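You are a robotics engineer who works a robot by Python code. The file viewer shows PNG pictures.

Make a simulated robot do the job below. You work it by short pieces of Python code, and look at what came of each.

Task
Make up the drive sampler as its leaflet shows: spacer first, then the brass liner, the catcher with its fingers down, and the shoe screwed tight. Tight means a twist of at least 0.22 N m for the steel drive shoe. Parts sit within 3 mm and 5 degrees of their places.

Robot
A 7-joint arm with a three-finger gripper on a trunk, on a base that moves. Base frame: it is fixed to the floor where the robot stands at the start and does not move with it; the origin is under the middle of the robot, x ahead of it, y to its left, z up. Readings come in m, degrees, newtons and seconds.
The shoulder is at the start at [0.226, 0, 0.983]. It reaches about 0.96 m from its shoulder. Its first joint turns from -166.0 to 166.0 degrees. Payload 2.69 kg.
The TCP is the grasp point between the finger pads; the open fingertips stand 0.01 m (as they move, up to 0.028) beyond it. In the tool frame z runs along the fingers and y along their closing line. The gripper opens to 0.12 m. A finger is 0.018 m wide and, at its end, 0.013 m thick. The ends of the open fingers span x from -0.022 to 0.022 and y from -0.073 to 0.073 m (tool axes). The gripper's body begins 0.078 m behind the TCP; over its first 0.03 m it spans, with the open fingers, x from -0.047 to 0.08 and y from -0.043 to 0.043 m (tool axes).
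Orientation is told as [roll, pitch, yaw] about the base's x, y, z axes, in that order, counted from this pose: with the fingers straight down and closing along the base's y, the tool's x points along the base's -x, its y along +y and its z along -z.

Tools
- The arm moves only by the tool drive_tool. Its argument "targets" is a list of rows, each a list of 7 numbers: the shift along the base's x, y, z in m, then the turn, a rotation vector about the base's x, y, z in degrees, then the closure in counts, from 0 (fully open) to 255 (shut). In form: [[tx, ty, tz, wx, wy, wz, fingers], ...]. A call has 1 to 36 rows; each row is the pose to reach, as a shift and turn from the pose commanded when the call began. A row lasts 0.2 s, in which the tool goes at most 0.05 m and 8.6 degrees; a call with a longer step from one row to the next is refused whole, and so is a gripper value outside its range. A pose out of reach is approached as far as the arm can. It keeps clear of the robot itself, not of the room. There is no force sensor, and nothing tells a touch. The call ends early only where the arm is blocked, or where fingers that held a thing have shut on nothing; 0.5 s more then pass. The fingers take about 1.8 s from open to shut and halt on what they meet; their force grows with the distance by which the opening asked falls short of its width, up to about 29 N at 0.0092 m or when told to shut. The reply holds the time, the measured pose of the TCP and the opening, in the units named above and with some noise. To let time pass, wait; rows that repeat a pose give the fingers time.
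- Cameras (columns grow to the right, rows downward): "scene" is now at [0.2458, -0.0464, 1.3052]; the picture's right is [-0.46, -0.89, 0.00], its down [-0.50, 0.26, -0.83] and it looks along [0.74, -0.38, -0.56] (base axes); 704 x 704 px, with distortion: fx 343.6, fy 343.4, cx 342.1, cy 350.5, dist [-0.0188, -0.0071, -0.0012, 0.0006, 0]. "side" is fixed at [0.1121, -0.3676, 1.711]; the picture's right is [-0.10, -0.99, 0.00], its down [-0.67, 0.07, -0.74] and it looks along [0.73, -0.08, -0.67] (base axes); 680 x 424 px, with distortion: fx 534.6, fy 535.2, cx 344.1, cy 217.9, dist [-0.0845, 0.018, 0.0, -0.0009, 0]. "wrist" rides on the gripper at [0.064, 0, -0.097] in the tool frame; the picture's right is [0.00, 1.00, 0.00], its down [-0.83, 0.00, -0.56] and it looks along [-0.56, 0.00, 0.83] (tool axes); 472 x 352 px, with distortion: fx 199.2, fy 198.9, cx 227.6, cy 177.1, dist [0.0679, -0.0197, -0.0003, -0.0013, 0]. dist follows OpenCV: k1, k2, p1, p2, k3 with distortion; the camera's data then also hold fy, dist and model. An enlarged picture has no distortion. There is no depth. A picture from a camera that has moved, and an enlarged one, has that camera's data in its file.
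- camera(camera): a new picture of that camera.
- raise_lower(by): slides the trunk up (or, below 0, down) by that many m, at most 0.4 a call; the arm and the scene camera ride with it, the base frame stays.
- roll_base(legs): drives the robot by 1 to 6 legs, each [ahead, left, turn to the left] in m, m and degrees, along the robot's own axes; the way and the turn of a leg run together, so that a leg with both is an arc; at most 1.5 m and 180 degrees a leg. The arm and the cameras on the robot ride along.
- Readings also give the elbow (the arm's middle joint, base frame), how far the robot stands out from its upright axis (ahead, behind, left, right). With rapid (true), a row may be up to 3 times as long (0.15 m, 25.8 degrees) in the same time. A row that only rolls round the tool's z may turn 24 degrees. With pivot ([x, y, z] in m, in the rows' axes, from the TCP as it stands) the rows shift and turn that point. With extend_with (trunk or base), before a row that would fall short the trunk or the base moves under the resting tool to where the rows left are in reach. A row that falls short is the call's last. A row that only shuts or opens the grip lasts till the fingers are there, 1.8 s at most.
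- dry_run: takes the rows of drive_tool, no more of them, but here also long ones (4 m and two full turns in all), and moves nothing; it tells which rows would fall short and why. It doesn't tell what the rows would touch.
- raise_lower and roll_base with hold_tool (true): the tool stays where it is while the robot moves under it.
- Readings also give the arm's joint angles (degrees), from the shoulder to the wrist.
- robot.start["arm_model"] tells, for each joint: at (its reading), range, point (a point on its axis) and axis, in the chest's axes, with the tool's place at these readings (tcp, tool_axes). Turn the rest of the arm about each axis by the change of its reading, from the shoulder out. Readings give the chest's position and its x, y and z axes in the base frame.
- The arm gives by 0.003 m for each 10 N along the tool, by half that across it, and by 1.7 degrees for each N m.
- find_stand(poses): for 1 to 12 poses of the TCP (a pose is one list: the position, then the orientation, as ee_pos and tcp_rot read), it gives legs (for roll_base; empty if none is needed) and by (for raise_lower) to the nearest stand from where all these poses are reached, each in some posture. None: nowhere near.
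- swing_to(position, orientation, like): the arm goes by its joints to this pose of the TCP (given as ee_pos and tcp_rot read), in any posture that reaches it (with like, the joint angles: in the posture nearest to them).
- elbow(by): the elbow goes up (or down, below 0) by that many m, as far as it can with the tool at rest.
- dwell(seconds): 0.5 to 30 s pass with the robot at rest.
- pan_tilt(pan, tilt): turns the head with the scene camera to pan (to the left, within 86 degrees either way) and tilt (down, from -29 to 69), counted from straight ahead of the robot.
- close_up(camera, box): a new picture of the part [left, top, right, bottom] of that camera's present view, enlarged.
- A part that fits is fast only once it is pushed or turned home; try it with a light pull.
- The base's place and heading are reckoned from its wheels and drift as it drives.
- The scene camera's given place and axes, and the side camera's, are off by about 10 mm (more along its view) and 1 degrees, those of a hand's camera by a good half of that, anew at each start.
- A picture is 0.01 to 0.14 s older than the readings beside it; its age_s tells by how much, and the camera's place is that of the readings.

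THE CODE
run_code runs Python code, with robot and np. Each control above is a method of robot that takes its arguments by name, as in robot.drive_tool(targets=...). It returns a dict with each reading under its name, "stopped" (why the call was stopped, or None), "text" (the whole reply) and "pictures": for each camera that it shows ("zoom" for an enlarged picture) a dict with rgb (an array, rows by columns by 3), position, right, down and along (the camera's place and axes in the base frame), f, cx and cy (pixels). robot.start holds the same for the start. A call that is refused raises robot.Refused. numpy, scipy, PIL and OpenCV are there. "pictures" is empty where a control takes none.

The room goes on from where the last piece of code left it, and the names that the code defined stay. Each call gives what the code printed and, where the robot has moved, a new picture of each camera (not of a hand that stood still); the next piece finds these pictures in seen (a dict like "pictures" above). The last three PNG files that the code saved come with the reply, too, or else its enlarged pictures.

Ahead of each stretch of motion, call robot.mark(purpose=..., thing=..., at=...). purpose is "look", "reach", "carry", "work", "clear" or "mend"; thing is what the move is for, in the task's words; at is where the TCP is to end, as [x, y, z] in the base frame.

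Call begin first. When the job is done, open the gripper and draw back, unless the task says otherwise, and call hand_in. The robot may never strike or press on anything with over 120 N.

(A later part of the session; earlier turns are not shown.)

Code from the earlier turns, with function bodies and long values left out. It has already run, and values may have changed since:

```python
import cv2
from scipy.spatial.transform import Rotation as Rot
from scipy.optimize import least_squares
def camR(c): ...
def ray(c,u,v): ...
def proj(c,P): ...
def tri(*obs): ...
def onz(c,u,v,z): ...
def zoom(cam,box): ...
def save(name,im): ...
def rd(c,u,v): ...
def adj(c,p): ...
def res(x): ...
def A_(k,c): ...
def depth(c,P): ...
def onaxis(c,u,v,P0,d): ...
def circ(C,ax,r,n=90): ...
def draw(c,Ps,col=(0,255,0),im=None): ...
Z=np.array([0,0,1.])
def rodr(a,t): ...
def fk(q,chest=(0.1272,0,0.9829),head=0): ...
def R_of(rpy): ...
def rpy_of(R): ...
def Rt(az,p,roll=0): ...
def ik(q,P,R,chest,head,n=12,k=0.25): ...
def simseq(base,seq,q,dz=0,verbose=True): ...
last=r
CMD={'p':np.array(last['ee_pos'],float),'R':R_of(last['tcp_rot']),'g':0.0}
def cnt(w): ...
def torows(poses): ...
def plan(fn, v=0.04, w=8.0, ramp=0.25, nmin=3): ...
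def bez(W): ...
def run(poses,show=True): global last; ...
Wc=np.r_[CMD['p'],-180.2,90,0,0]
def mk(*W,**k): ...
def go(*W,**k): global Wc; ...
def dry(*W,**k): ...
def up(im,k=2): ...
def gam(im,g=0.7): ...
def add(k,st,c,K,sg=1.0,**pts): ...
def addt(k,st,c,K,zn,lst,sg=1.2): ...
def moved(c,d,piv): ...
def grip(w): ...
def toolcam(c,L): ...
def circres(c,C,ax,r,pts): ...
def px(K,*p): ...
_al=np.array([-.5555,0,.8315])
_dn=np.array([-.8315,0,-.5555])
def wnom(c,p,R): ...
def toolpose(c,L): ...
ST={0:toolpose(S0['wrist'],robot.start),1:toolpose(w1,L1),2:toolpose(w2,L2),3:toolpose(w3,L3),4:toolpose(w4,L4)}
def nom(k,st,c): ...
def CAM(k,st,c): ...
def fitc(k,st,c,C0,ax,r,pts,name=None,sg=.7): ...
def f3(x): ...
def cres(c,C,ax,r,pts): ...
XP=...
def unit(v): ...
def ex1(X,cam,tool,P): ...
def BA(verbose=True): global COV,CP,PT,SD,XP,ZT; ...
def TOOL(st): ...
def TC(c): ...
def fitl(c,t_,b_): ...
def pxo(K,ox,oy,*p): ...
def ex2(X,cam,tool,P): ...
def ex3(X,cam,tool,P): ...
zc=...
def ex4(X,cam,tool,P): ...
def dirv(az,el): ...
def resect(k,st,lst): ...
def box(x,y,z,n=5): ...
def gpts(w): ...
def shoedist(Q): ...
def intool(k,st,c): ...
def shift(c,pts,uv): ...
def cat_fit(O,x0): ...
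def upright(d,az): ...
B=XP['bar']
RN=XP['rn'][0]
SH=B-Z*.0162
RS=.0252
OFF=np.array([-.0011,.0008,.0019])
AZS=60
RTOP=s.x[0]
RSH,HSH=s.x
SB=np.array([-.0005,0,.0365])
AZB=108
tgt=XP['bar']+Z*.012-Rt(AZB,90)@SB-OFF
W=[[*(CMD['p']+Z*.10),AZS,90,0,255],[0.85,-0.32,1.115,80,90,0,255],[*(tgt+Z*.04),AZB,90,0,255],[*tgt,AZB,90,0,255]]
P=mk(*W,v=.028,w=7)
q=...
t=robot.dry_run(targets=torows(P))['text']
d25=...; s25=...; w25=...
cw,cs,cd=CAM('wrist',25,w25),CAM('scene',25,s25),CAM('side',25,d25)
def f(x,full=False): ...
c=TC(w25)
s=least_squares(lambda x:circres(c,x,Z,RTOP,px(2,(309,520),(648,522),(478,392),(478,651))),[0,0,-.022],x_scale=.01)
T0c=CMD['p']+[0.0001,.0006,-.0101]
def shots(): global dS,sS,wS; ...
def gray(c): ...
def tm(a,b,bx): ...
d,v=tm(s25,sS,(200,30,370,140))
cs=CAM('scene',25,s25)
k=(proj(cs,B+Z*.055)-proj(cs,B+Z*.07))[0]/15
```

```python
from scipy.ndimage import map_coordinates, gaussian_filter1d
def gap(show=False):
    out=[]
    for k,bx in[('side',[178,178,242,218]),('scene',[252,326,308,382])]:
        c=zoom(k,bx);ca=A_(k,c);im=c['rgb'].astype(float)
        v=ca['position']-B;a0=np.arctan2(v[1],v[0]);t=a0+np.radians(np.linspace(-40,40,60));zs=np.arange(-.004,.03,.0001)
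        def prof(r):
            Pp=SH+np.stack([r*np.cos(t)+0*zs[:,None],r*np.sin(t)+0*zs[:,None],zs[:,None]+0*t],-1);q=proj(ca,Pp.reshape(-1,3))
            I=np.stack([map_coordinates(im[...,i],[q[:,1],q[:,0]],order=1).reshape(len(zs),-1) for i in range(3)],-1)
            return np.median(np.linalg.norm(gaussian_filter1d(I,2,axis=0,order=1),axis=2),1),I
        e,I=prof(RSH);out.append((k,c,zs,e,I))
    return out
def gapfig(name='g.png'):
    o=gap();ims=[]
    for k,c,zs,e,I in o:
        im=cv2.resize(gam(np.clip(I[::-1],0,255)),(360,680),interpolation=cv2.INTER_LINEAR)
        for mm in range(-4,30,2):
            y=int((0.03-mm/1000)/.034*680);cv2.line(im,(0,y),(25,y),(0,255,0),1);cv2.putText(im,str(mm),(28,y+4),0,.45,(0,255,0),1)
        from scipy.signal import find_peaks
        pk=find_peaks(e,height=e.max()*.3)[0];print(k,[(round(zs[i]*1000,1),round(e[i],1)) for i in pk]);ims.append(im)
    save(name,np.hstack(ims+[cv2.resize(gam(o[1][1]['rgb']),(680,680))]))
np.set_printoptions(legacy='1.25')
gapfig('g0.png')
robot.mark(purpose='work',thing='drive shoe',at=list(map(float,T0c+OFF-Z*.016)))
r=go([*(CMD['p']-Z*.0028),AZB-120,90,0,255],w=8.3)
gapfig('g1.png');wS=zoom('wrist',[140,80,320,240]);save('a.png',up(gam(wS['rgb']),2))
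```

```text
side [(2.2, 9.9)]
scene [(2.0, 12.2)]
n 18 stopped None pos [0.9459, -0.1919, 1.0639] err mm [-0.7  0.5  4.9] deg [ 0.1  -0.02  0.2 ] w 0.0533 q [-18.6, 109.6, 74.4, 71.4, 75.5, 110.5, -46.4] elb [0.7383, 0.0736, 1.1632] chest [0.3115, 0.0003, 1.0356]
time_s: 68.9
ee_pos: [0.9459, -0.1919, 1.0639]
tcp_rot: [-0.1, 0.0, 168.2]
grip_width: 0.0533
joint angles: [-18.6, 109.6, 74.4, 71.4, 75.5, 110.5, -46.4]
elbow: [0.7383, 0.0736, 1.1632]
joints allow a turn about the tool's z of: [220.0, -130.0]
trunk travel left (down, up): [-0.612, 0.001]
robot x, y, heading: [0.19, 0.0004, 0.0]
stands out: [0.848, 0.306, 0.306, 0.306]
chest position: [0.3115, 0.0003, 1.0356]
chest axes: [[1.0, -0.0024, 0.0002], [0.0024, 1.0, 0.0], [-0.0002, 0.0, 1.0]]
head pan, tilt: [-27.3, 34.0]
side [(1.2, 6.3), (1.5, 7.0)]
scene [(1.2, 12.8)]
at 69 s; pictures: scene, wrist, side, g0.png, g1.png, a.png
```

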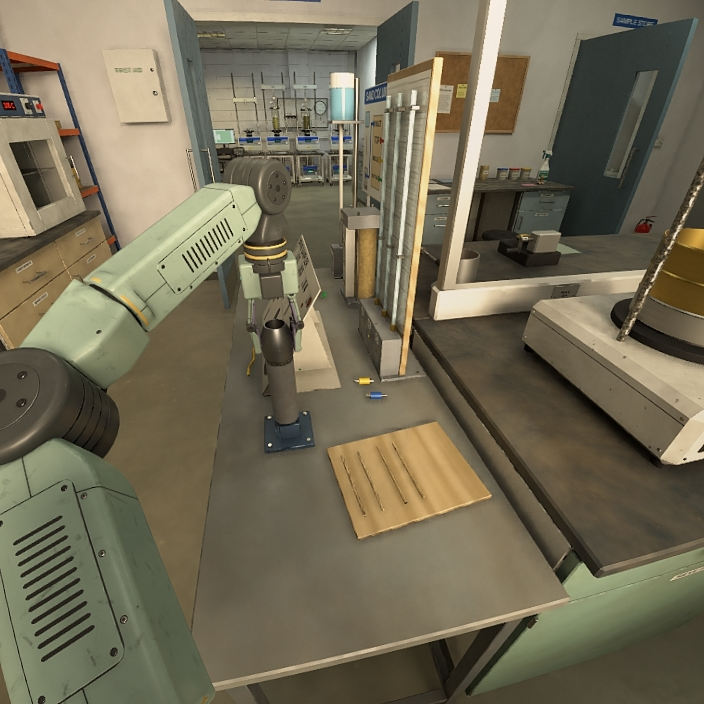

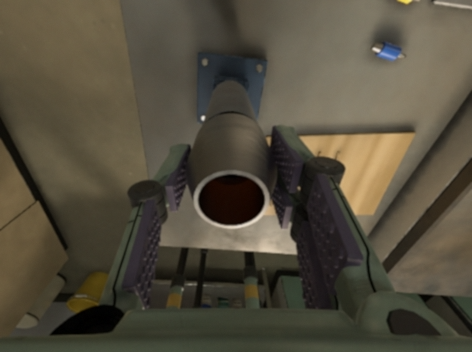

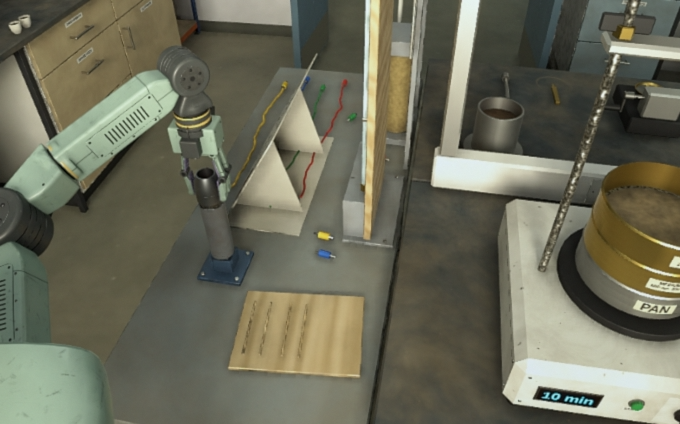

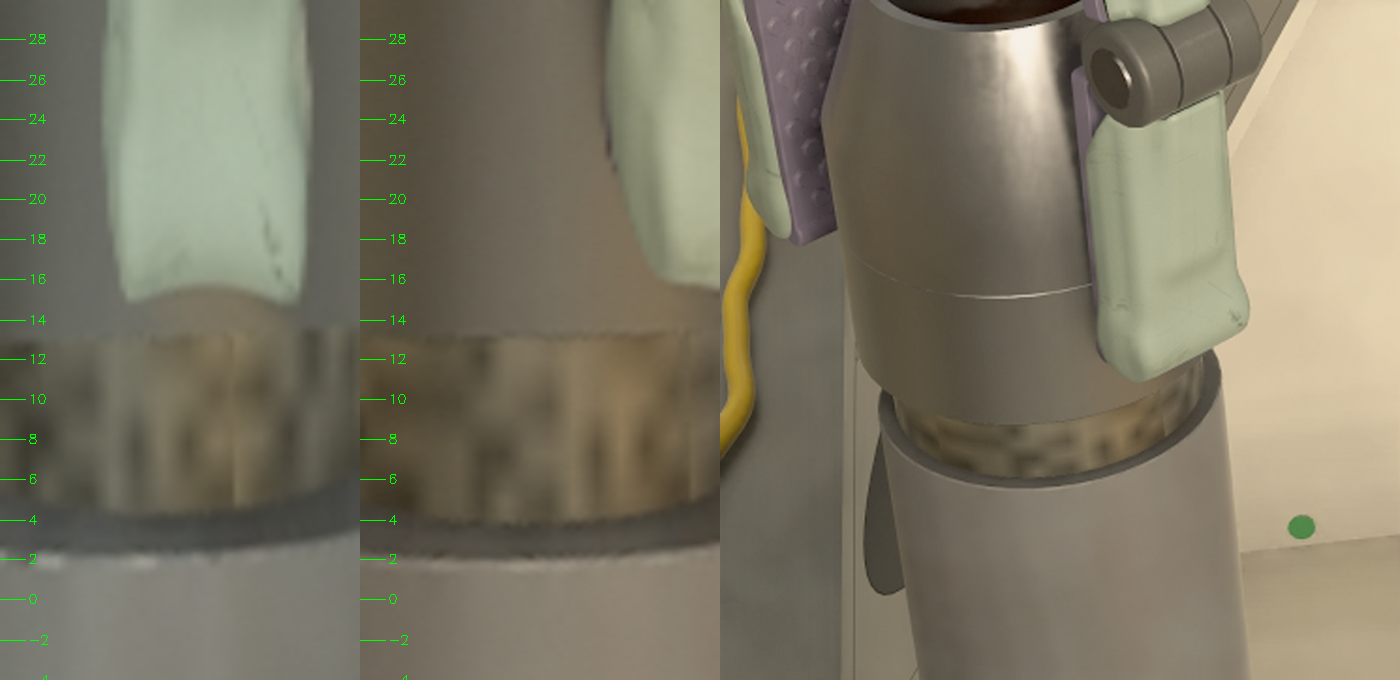

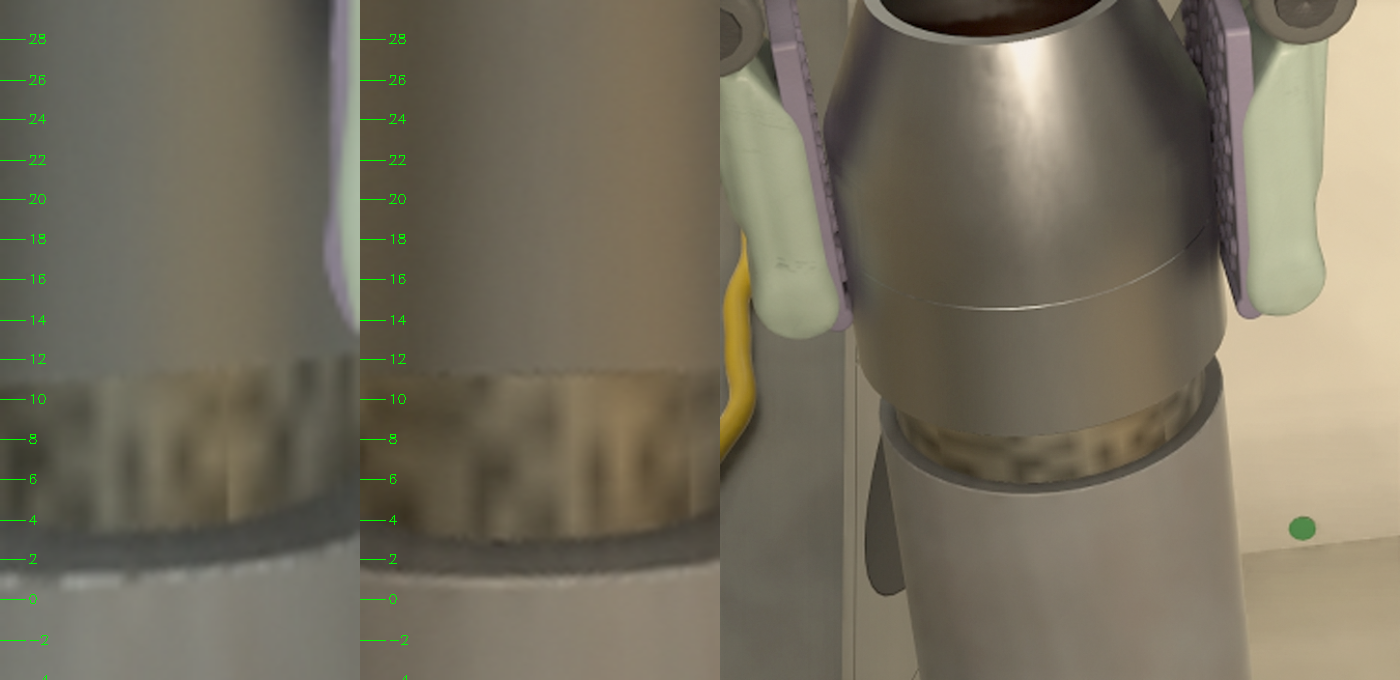

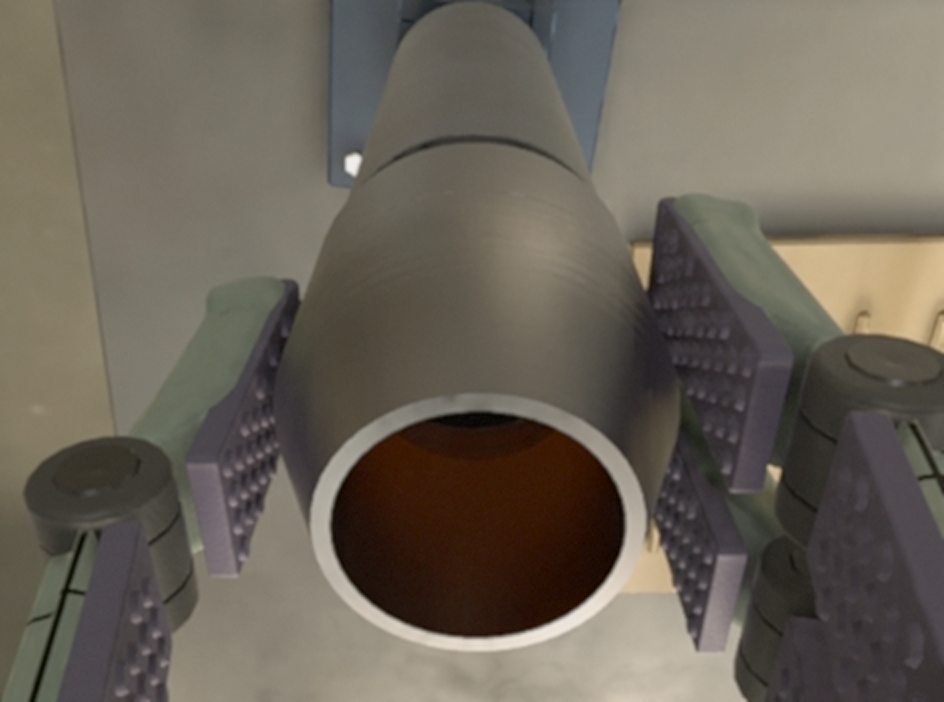

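```python
r=go([*CMD['p'],AZB-328,90,0,255],w=16)
gapfig('g1.png')
```

```text
n 16 stopped None pos [0.9467, -0.193, 1.0628] err mm [ 0.1 -0.6  3.8] deg [0.14 0.01 0.1 ] w 0.0533 q [-18.0, 107.7, 72.0, 71.4, 77.9, 112.2, 161.1] elb [0.747, 0.0742, 1.1539] chest [0.3117, 0.0002, 1.0355]
side [(2.0, 8.9)]
scene [(1.8, 12.2)]
at 72 s; pictures: scene, wrist, side, g1.png
```

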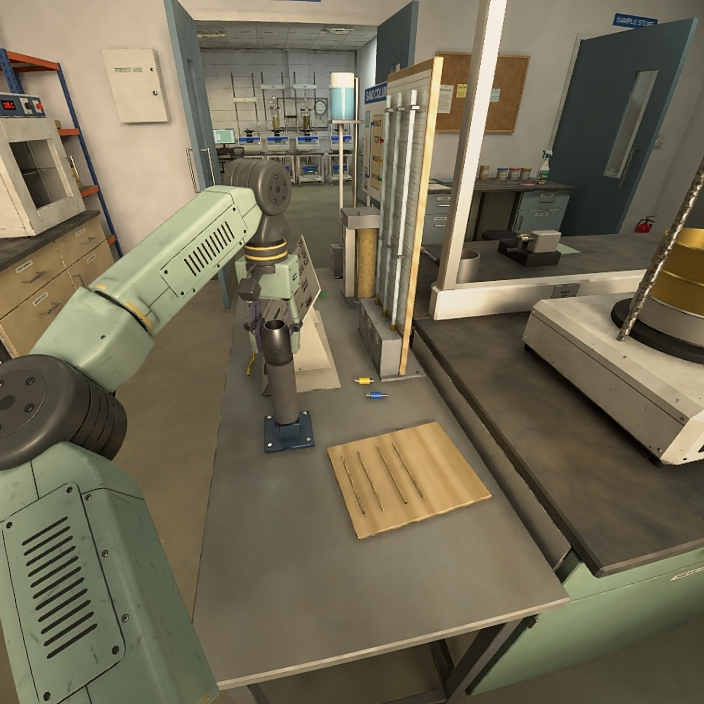

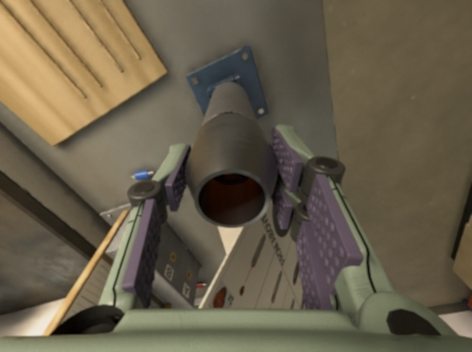

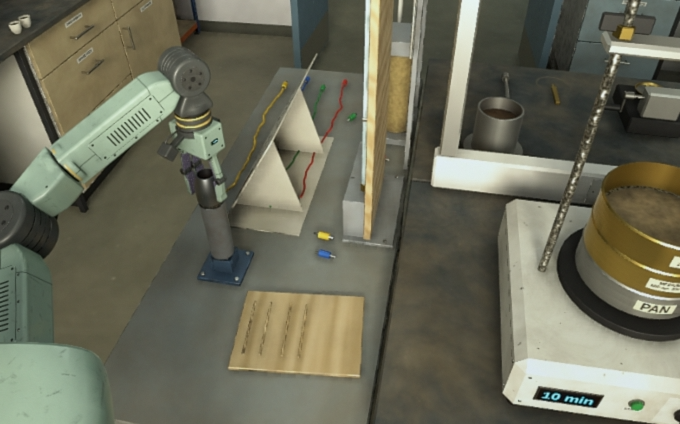

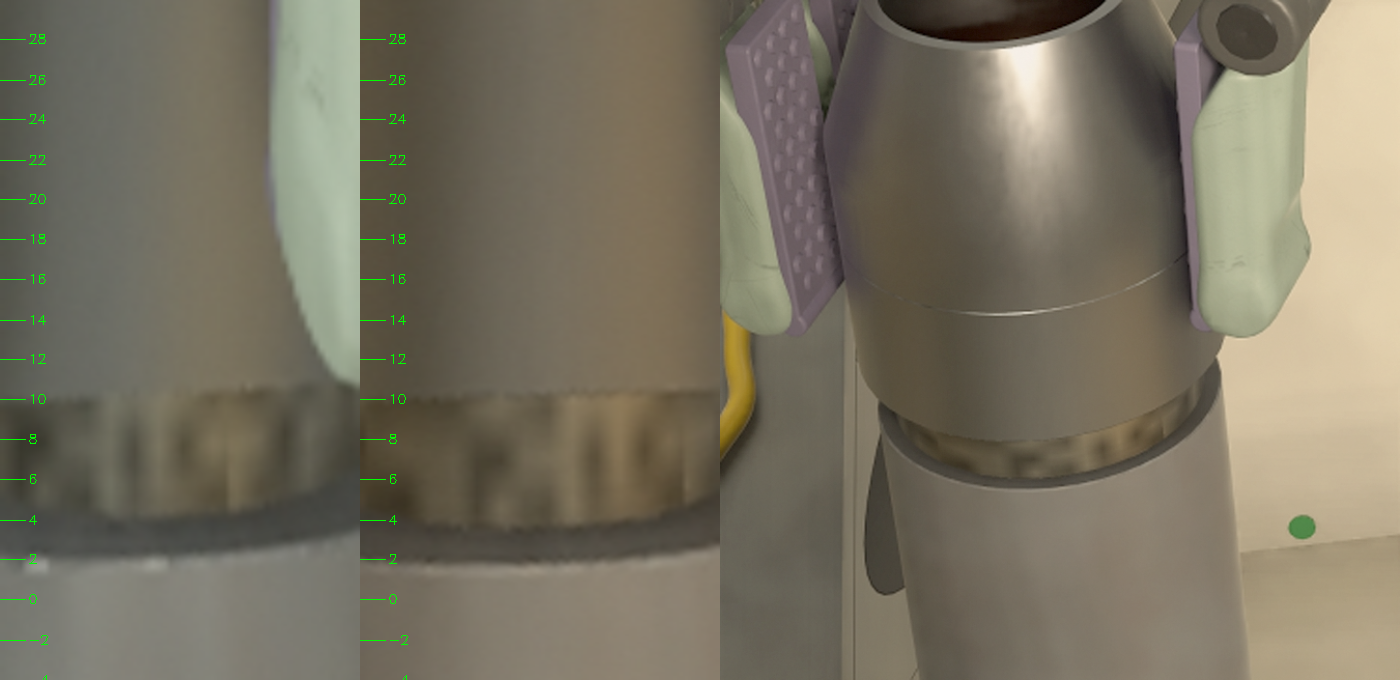

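```python
PITCH=.003
def regrip(dz=0.0,az=None):
    az=AZB if az is None else az
    grip(0.067)
    try: go([*(CMD['p']+Z*dz),az,90,0,Wc[6]],w=23.5)
    except robot.Refused as e:
        print('refused',e); go([*CMD['p'],az,90,0,Wc[6]],w=23.5)
    grip(0.0)
def turn(deg,w=16,extra=0.0):
    dz=PITCH*deg/360+extra
    try: return go([*(CMD['p']-Z*dz),Wc[3]-deg,90,0,255],w=w)
    except robot.Refused as e:
        print('refused',e); return go([*(CMD['p']-Z*dz),Wc[3]-deg,90,0,255],w=8.3)
regrip(0.0015)
gapfig('g0.png')
r=turn(328,extra=.0003)
gapfig('g1.png')
```

```text
n 1 stopped None pos [0.944, -0.1916, 1.0604] err mm [-2.6  0.8  1.4] deg [0.06 0.08 0.1 ] w 0.0669 q [-18.3, 107.6, 72.0, 71.8, 77.8, 112.1, 161.1] elb [0.7425, 0.0733, 1.1532] chest [0.3116, 0.0003, 1.0355]
n 17 stopped None pos [0.9455, -0.1909, 1.0613] err mm [-1.1  1.5  0.8] deg [0.16 0.16 0.  ] w 0.0669 q [-20.4, 122.0, 91.2, 71.5, 59.1, 98.9, -161.4] elb [0.7114, 0.0734, 1.2262] chest [0.3117, 0.0003, 1.0358]
n 1 stopped None pos [0.9457, -0.1915, 1.0621] err mm [-0.9  0.9  1.6] deg [0.16 0.16 0.1 ] w 0.053 q [-20.3, 121.9, 91.2, 71.3, 59.1, 99.0, -161.3] elb [0.7114, 0.0734, 1.2262] chest [0.3117, 0.0003, 1.0358]
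side [(2.5, 11.4), (2.7, 11.3), (10.7, 3.6)]
scene [(2.2, 13.7)]
n 24 stopped None pos [0.9459, -0.1917, 1.059] err mm [-0.7  0.7  1.6] deg [-0.14 -0.01  0.3 ] w 0.053 q [-18.5, 108.1, 72.8, 71.9, 77.1, 111.3, 161.0] elb [0.7421, 0.0754, 1.1567] chest [0.3117, 0.0002, 1.0354]
side [(2.3, 12.4), (7.8, 4.3)]
scene [(2.1, 14.4), (29.3, 5.9)]
at 83 s; pictures: scene, wrist, side, g0.png, g1.png
```

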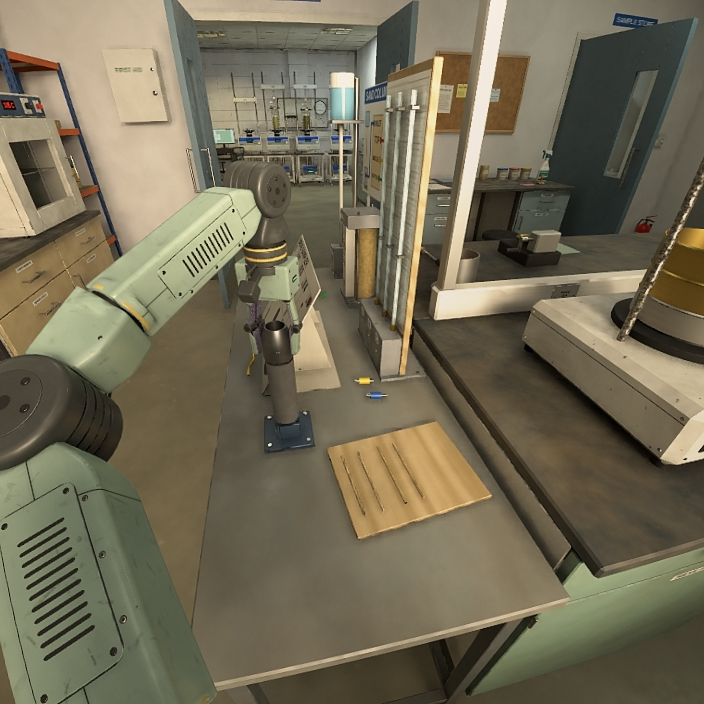

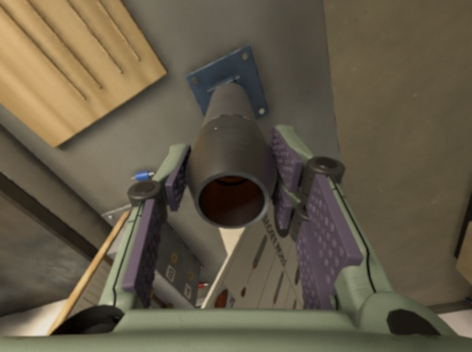

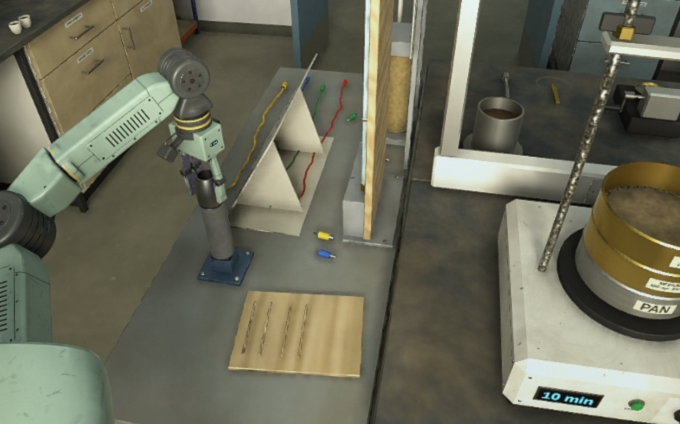

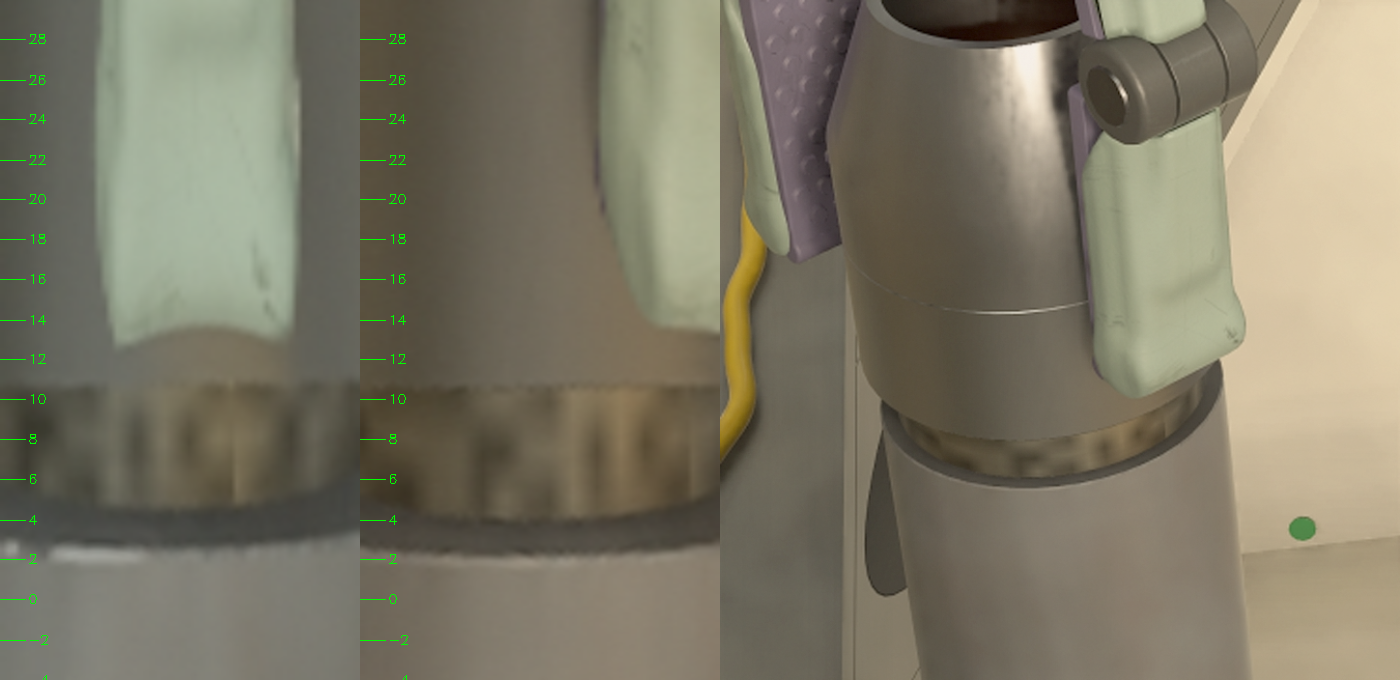

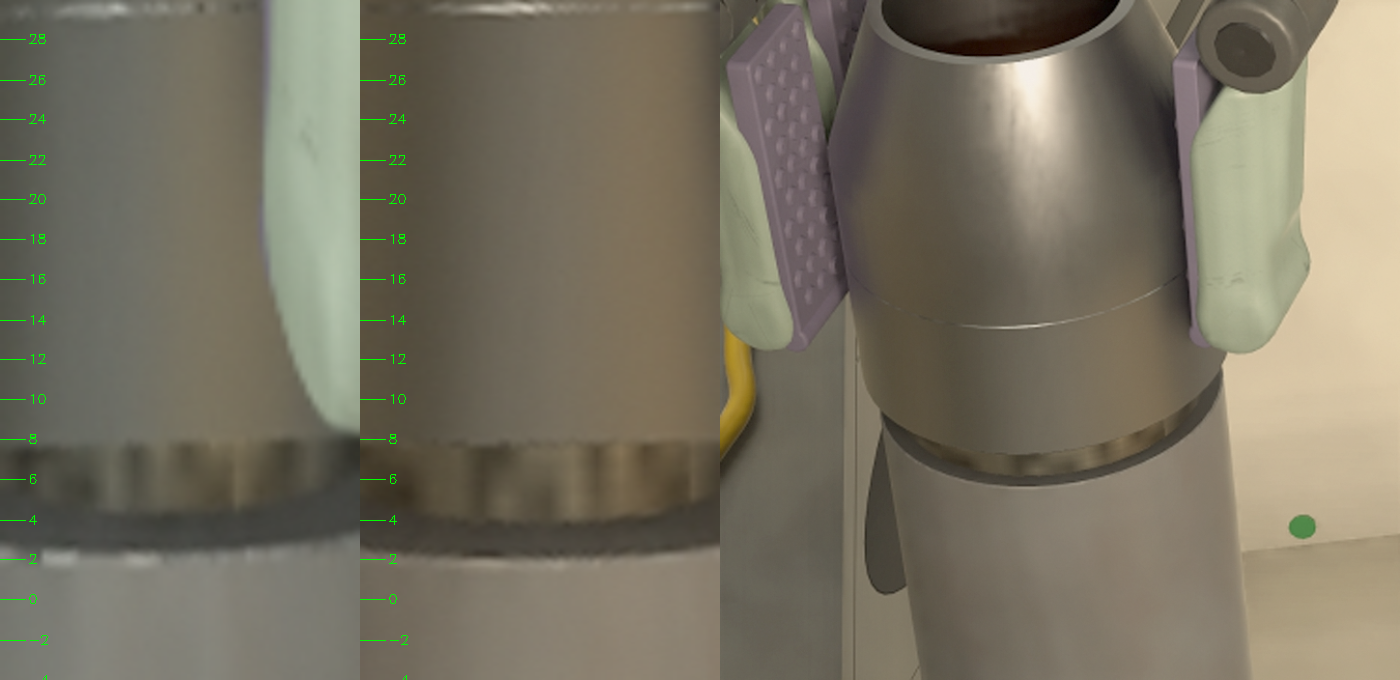

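```python
regrip(0.0003)
r=turn(328,extra=.0002)
gapfig('g1.png')
```

```text
n 1 stopped None pos [0.9455, -0.1915, 1.059] err mm [-1.1  0.9  1.6] deg [-0.08  0.06  0.1 ] w 0.0667 q [-18.5, 108.1, 72.7, 72.1, 77.0, 111.3, 161.0] elb [0.7421, 0.0754, 1.1567] chest [0.3117, 0.0003, 1.0354]
n 17 stopped None pos [0.9452, -0.1915, 1.0594] err mm [-1.4  0.9  1.7] deg [ 0.22 -0.03  0.3 ] w 0.0667 q [-20.5, 120.9, 89.7, 71.8, 60.6, 99.7, -162.3] elb [0.713, 0.0738, 1.2202] chest [0.3111, 0.0008, 1.0347]
n 1 stopped None pos [0.9456, -0.1917, 1.0597] err mm [-1.   0.7  2. ] deg [ 0.35 -0.1   0.1 ] w 0.0535 q [-20.4, 120.9, 89.7, 71.7, 60.7, 99.7, -162.0] elb [0.7136, 0.0761, 1.22] chest [0.3111, 0.0009, 1.0347]
n 24 stopped None pos [0.9466, -0.1914, 1.057] err mm [-0.   1.   2.2] deg [0.14 0.01 0.2 ] w 0.0535 q [-18.5, 107.4, 72.3, 72.5, 77.9, 111.5, 160.8] elb [0.7452, 0.0745, 1.1542] chest [0.311, 0.0004, 1.0359]
side [(2.6, 11.9), (5.3, 9.8)]
scene [(2.4, 16.2), (5.3, 9.0), (26.9, 6.3), (27.4, 6.6)]
at 94 s; pictures: scene, wrist, side, g1.png
```

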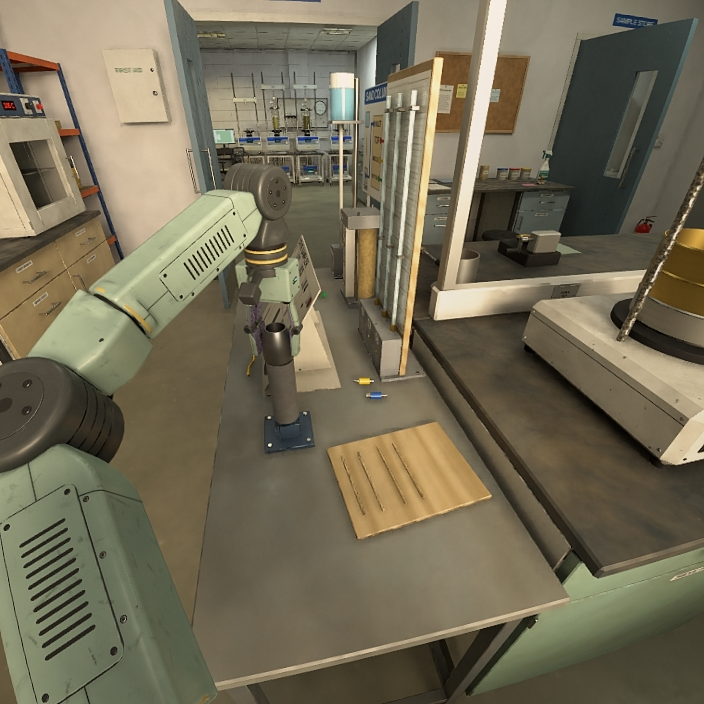

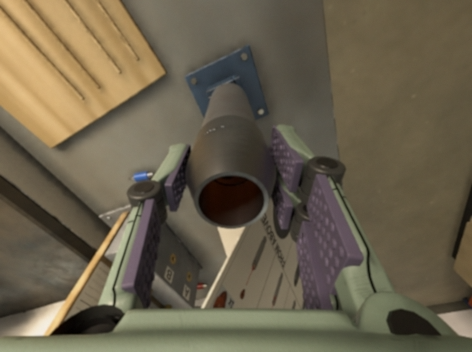

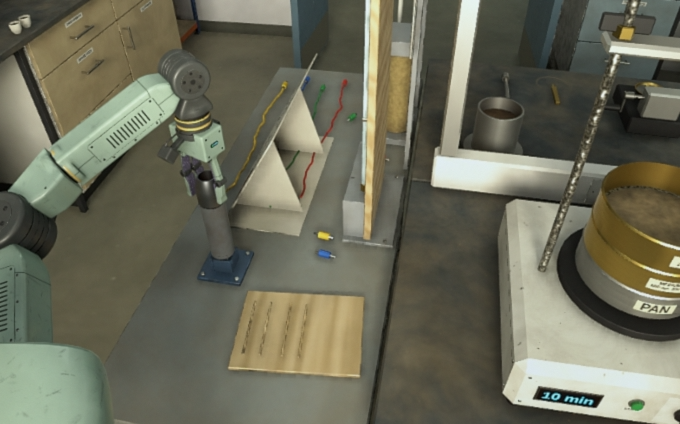

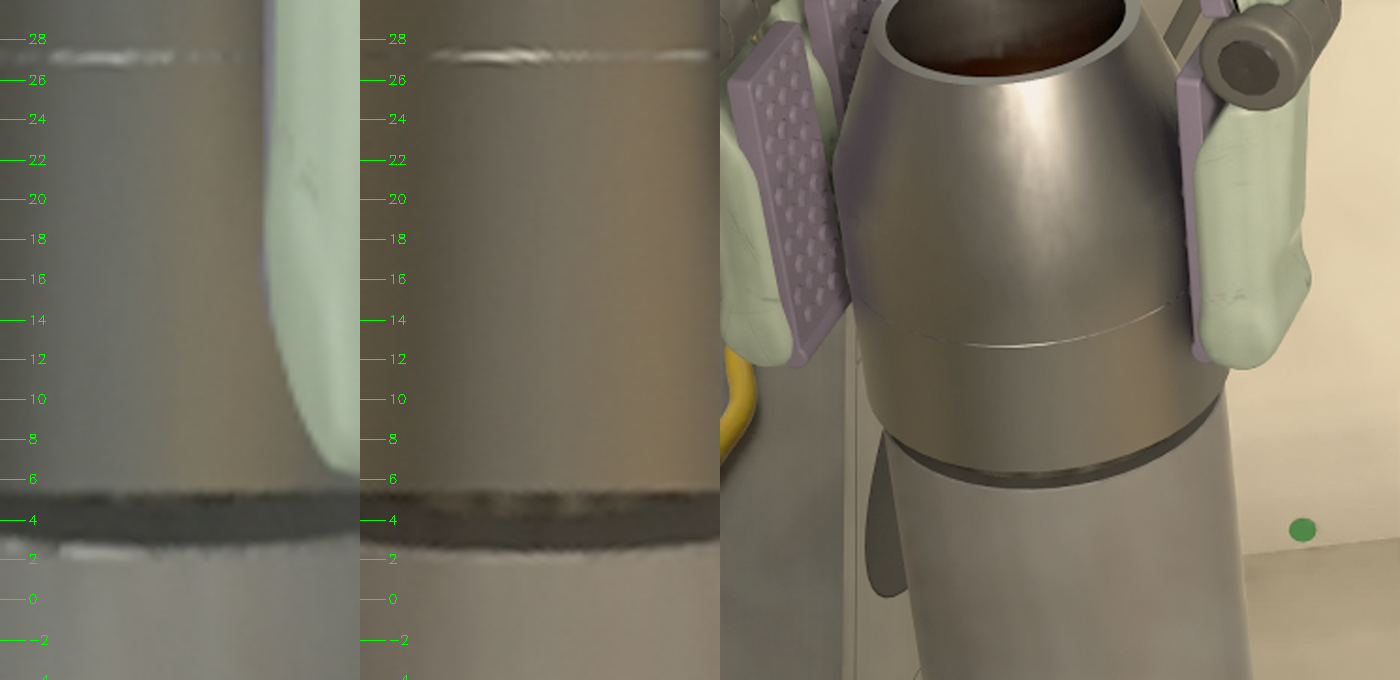

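```python
def yawerr(): return np.degrees(Rot.from_matrix(R_of(last['tcp_rot'])@CMD['R'].T).as_rotvec())[2]
regrip(0.0005)
r=turn(250,extra=.0001);gapfig('g0.png')
if r['stopped'] is None and yawerr()<0.6:
    r=turn(78,w=8);gapfig('g1.png')
```

```text
n 1 stopped None pos [0.9466, -0.1913, 1.0567] err mm [-0.   1.1  1.9] deg [-0.  -0.  -0.2] w 0.0673 q [-18.5, 107.4, 72.3, 72.5, 77.9, 111.5, 160.9] elb [0.743, 0.0763, 1.1542] chest [0.3112, 0.0004, 1.0359]
n 17 stopped None pos [0.9465, -0.1914, 1.0572] err mm [-0.1  1.   1.9] deg [ 0.16 -0.16 -0.1 ] w 0.0673 q [-20.7, 118.9, 87.4, 72.5, 63.0, 100.6, -163.1] elb [0.7181, 0.0762, 1.2116] chest [0.3111, 0.0004, 1.0362]
n 1 stopped None pos [0.9467, -0.191, 1.0573] err mm [0.1 1.4 2. ] deg [ 0.09 -0.29  0.2 ] w 0.0533 q [-20.9, 118.9, 87.4, 72.7, 63.0, 100.4, -163.3] elb [0.7151, 0.0802, 1.21] chest [0.3112, 0.0003, 1.0361]
n 19 stopped None pos [0.9463, -0.1933, 1.0561] err mm [-0.3 -0.9  3. ] deg [-0.44 -0.09 -0.2 ] w 0.0533 q [-18.9, 108.0, 73.2, 72.7, 76.7, 110.4, 83.0] elb [0.7462, 0.0767, 1.1542] chest [0.3113, -0.0001, 1.0356]
side [(2.5, 5.1), (2.7, 5.2), (3.0, 7.0)]
scene [(1.9, 8.2), (2.5, 6.4), (2.9, 7.5), (3.1, 6.8)]
n 13 stopped None pos [0.9447, -0.192, 1.0547] err mm [-1.9  0.4  2.2] deg [-0. -0. -0.] w 0.0533 q [-18.8, 108.2, 73.6, 72.6, 76.6, 110.4, 161.0] elb [0.7431, 0.0781, 1.1557] chest [0.3112, 0.0001, 1.0357]
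side [(2.2, 3.8), (2.7, 2.8), (24.1, 1.7), (24.7, 2.0)]
scene [(1.9, 7.8), (2.6, 5.7), (24.0, 6.6), (24.5, 6.2)]
at 107 s; pictures: scene, wrist, side, g0.png, g1.png
```

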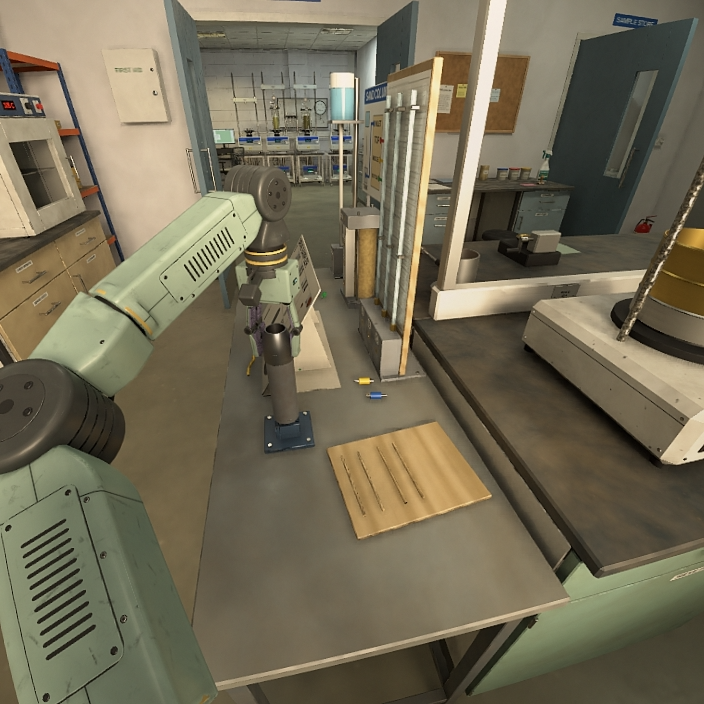

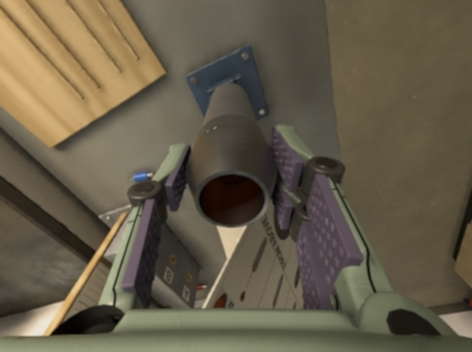

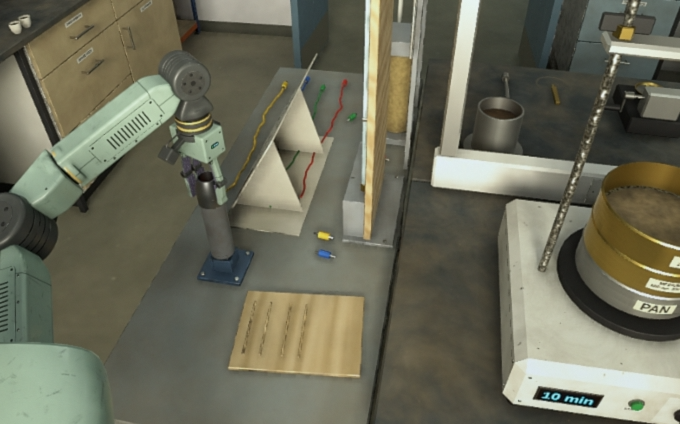

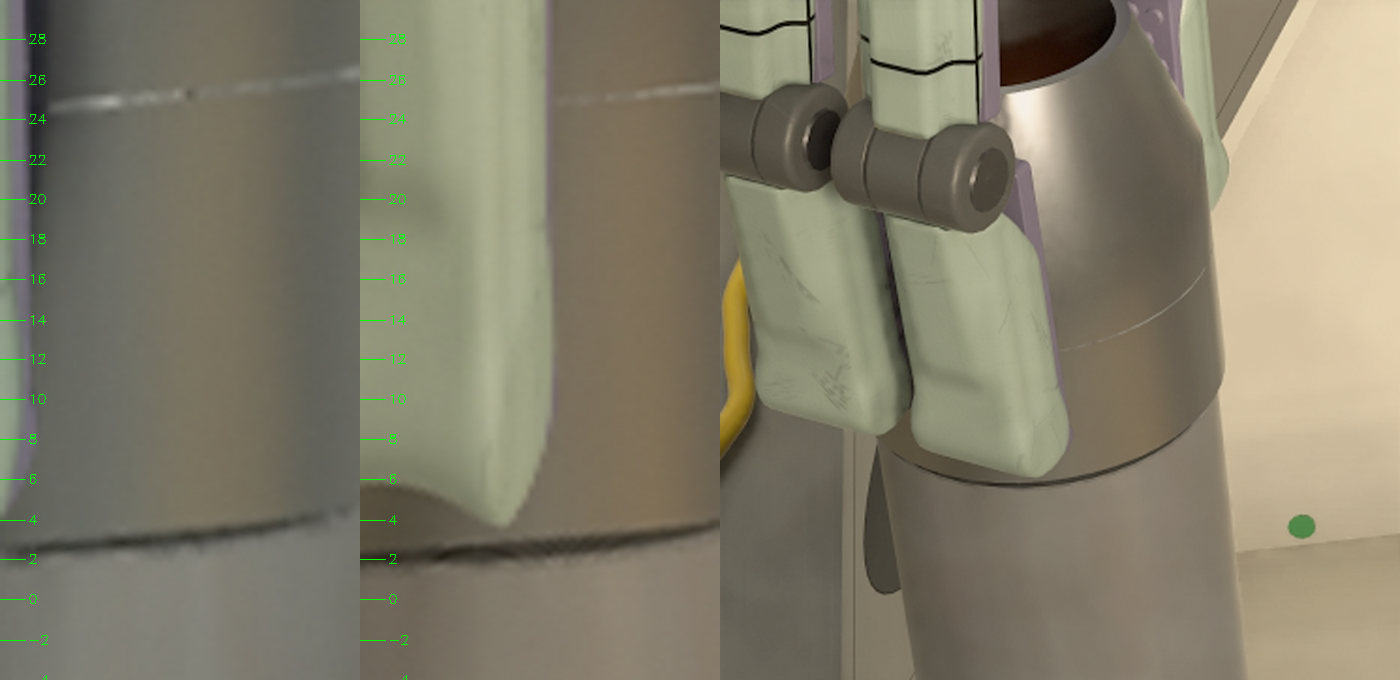

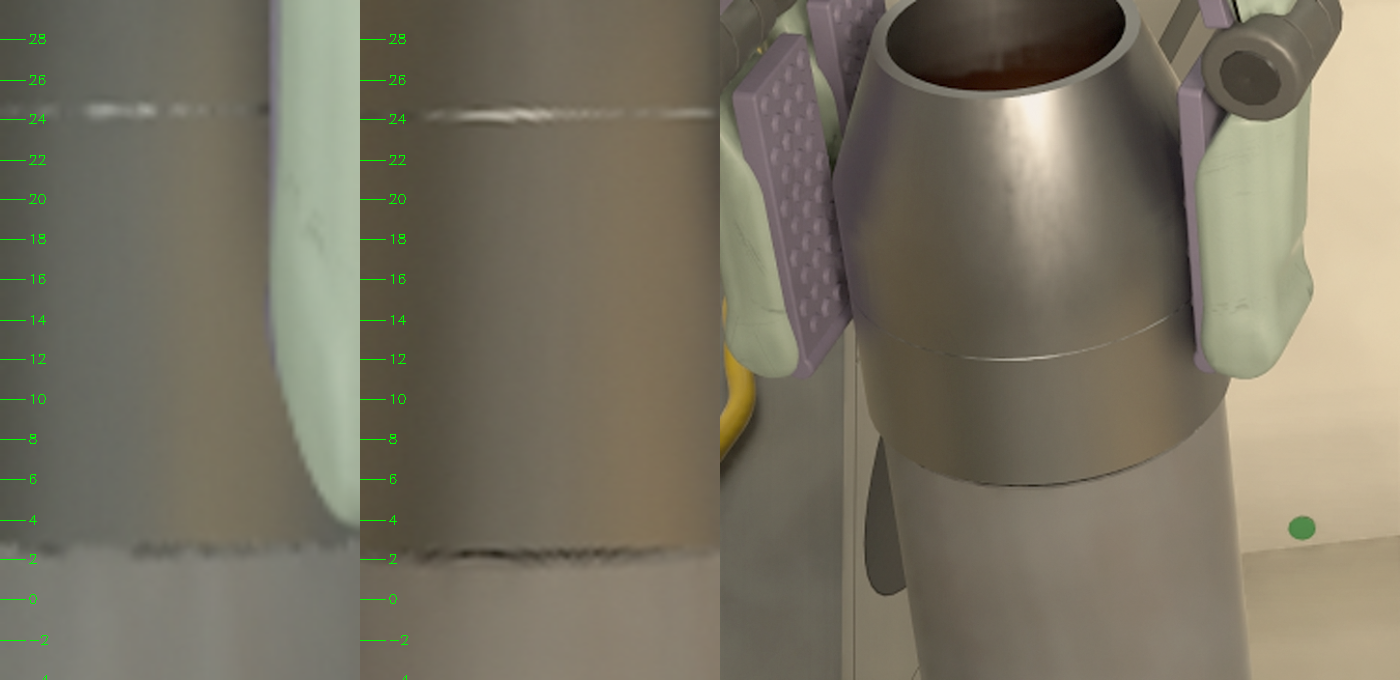

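```python
regrip(0.0004,az=30)
w_a=zoom('wrist',[170,105,290,200]);s_a=zoom('scene',[252,316,308,372])
hist=[]
for stp in [45,25,25,20,20,20,20]:
    r=turn(stp,w=7);hist.append((Wc[3],round(yawerr(),2)))
    if r['stopped'] or yawerr()>0.55: break
print(hist);gapfig('g1.png')
```

```text
n 1 stopped None pos [0.9448, -0.1918, 1.0547] err mm [-1.8  0.6  2.2] deg [-0. -0. -0.] w 0.0668 q [-18.8, 108.2, 73.7, 72.5, 76.5, 110.4, 161.1] elb [0.7431, 0.0781, 1.1557] chest [0.3112, 0.0001, 1.0356]
n 14 stopped None pos [0.9448, -0.1917, 1.0549] err mm [-1.8  0.7  2. ] deg [ 0.05 -0.09  0.  ] w 0.0668 q [-20.7, 118.8, 87.5, 72.5, 63.0, 100.5, -85.2] elb [0.7189, 0.0784, 1.21] chest [0.3113, 0.0001, 1.0353]
n 1 stopped None pos [0.9463, -0.1911, 1.0552] err mm [-0.3  1.3  2.3] deg [-0.09 -0.05  0.  ] w 0.0533 q [-20.7, 118.7, 87.4, 72.4, 63.0, 100.4, -85.0] elb [0.7189, 0.0784, 1.21] chest [0.3111, -0.0, 1.0353]
n 10 stopped None pos [0.9452, -0.1919, 1.0552] err mm [-1.4  0.5  2.7] deg [ 0.02 -0.32  0.  ] w 0.0533 q [-20.6, 115.3, 82.8, 72.9, 67.6, 103.4, -41.8] elb [0.7278, 0.0808, 1.1915] chest [0.3112, 0.0001, 1.0352]
n 6 stopped None pos [0.9479, -0.1922, 1.0546] err mm [1.3 0.2 2.3] deg [ 0.08 -0.06  0.2 ] w 0.0533 q [-20.0, 113.6, 80.7, 72.4, 69.7, 105.3, -17.4] elb [0.731, 0.0792, 1.1844] chest [0.3113, -0.0, 1.0353]
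n 6 stopped None pos [0.9475, -0.1919, 1.0544] err mm [0.9 0.5 2.3] deg [ 0.04 -0.31  0.2 ] w 0.0533 q [-20.0, 112.0, 78.6, 72.9, 71.8, 106.5, 7.0] elb [0.7361, 0.081, 1.1734] chest [0.3112, 0.0001, 1.0353]
n 5 stopped None pos [0.948, -0.192, 1.0542] err mm [1.4 0.4 2.3] deg [ 0.03 -0.3   0.4 ] w 0.0533 q [-19.7, 110.9, 77.1, 72.8, 73.3, 107.6, 26.4] elb [0.7353, 0.0818, 1.1715] chest [0.3114, -0.0001, 1.0352]
n 5 stopped None pos [0.9469, -0.1923, 1.0543] err mm [0.3 0.1 2.6] deg [-0.24 -0.14  0.6 ] w 0.0533 q [-19.4, 109.8, 75.7, 72.6, 74.5, 108.6, 45.9] elb [0.7379, 0.0757, 1.1658] chest [0.3114, -0.0002, 1.0352]
[(-15.0, 0.0), (-40.0, 0.2), (-65.0, 0.2), (-85.0, 0.4), (-105.0, 0.6)]
side [(0.7, 3.5), (1.1, 2.8)]
scene [(0.7, 4.6), (5.1, 1.6), (5.4, 1.9), (5.6, 2.0), (5.9, 1.9), (6.2, 1.6), (6.6, 1.6)]
at 120 s; pictures: scene, wrist, side, g1.png
```

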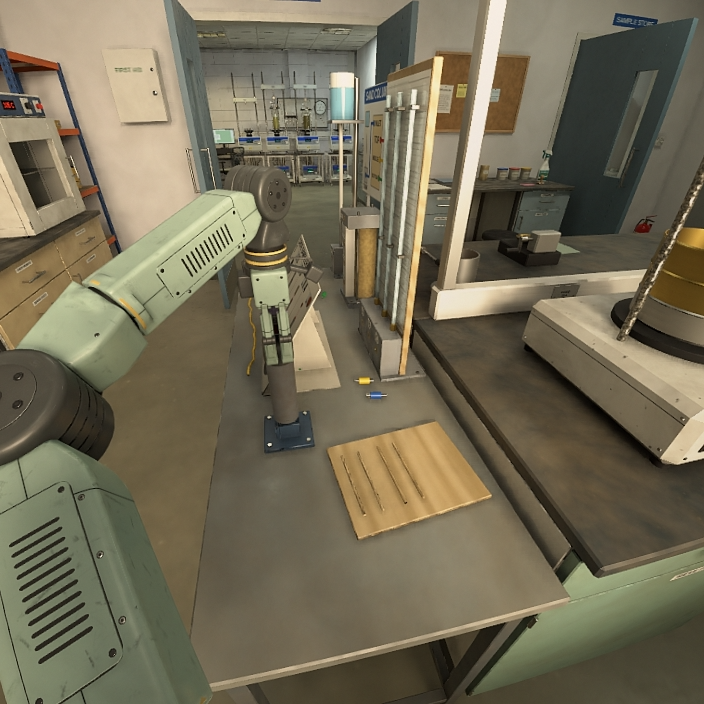

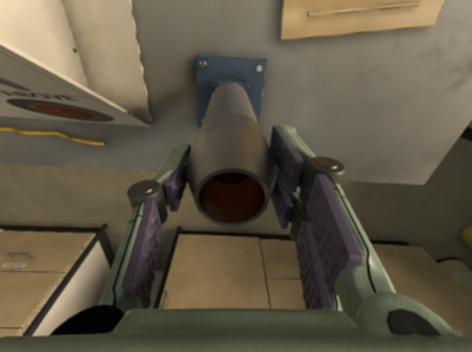

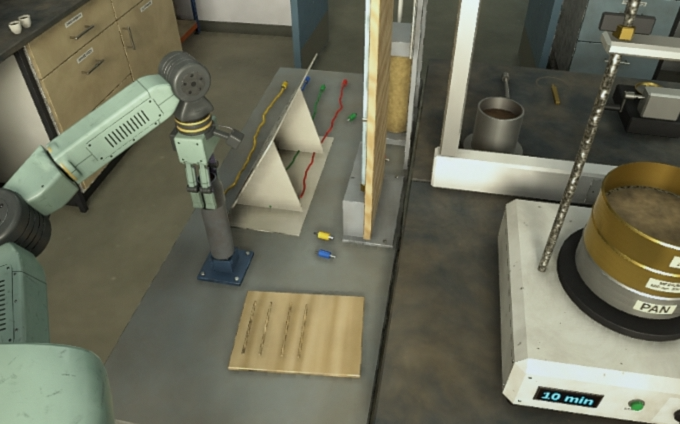

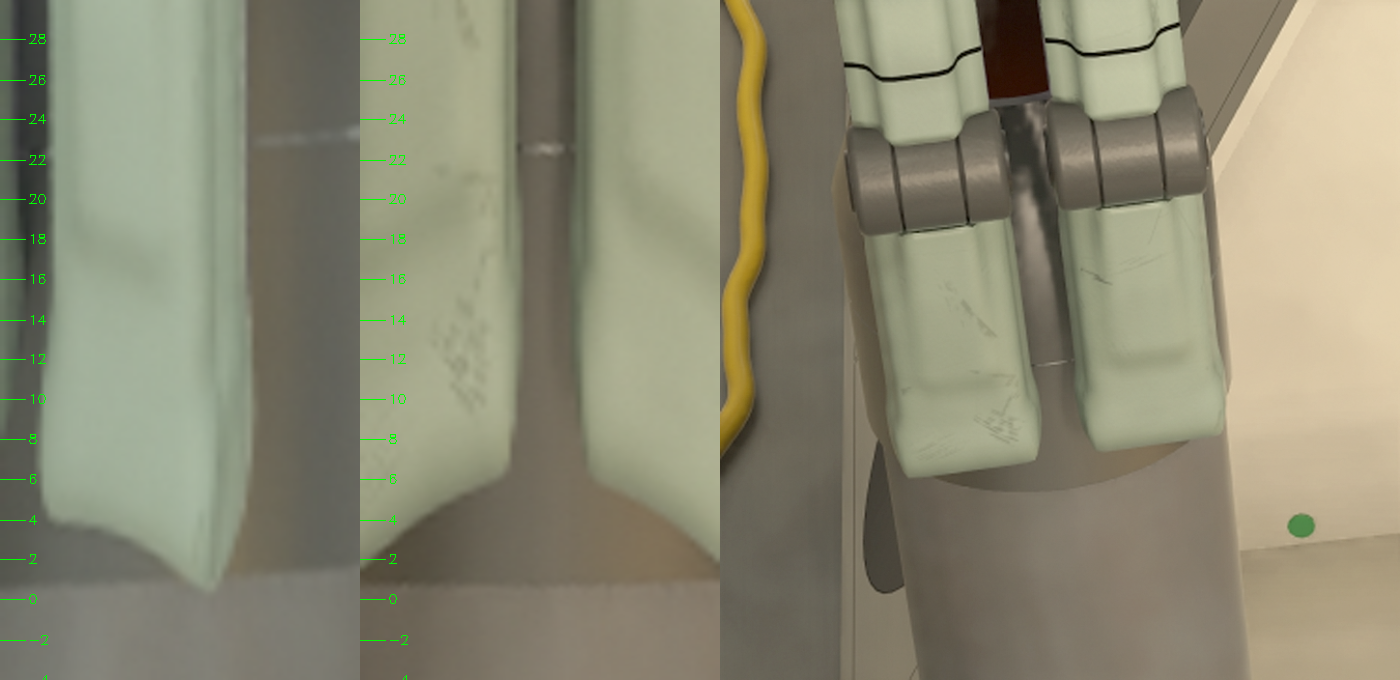

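```python
def avgz(cam,bx,n=6):
    cs_=[zoom(cam,bx) for i in range(n)];c=dict(cs_[0]);c['rgb']=np.mean([x['rgb'] for x in cs_],0);return c
def enh(c):
    g_=c['rgb'].mean(2);h=cv2.GaussianBlur(g_,(0,0),1)-cv2.GaussianBlur(g_,(0,0),9);return np.clip(128+h*22,0,255)
def camyaw(c): return np.degrees(Rot.from_matrix(camR(c)@np.stack([[0,1,0],_dn,_al],1).T@CMD['R'].T).as_rotvec())[2]
wa=avgz('wrist',[170,105,290,200]);print(camyaw(wa))
r=turn(20,w=6,extra=-.0001);print(yawerr())
wb_=avgz('wrist',[170,105,290,200]);print(camyaw(wb_))
save('a.png',up(np.vstack([enh(wa),enh(wb_)]).astype(np.uint8),2))
```

```text
0.8429700031219485
n 6 stopped None pos [0.9464, -0.1929, 1.0533] err mm [-0.2 -0.5  1.6] deg [-0.42 -0.08  0.9 ] w 0.0533 q [-19.2, 108.7, 74.5, 72.7, 75.8, 109.4, 65.4] elb [0.7414, 0.0769, 1.1593] chest [0.3115, -0.0001, 1.0352]
0.9007812858093615
1.13210137493495
at 122 s; pictures: scene, wrist, side, a.png
```

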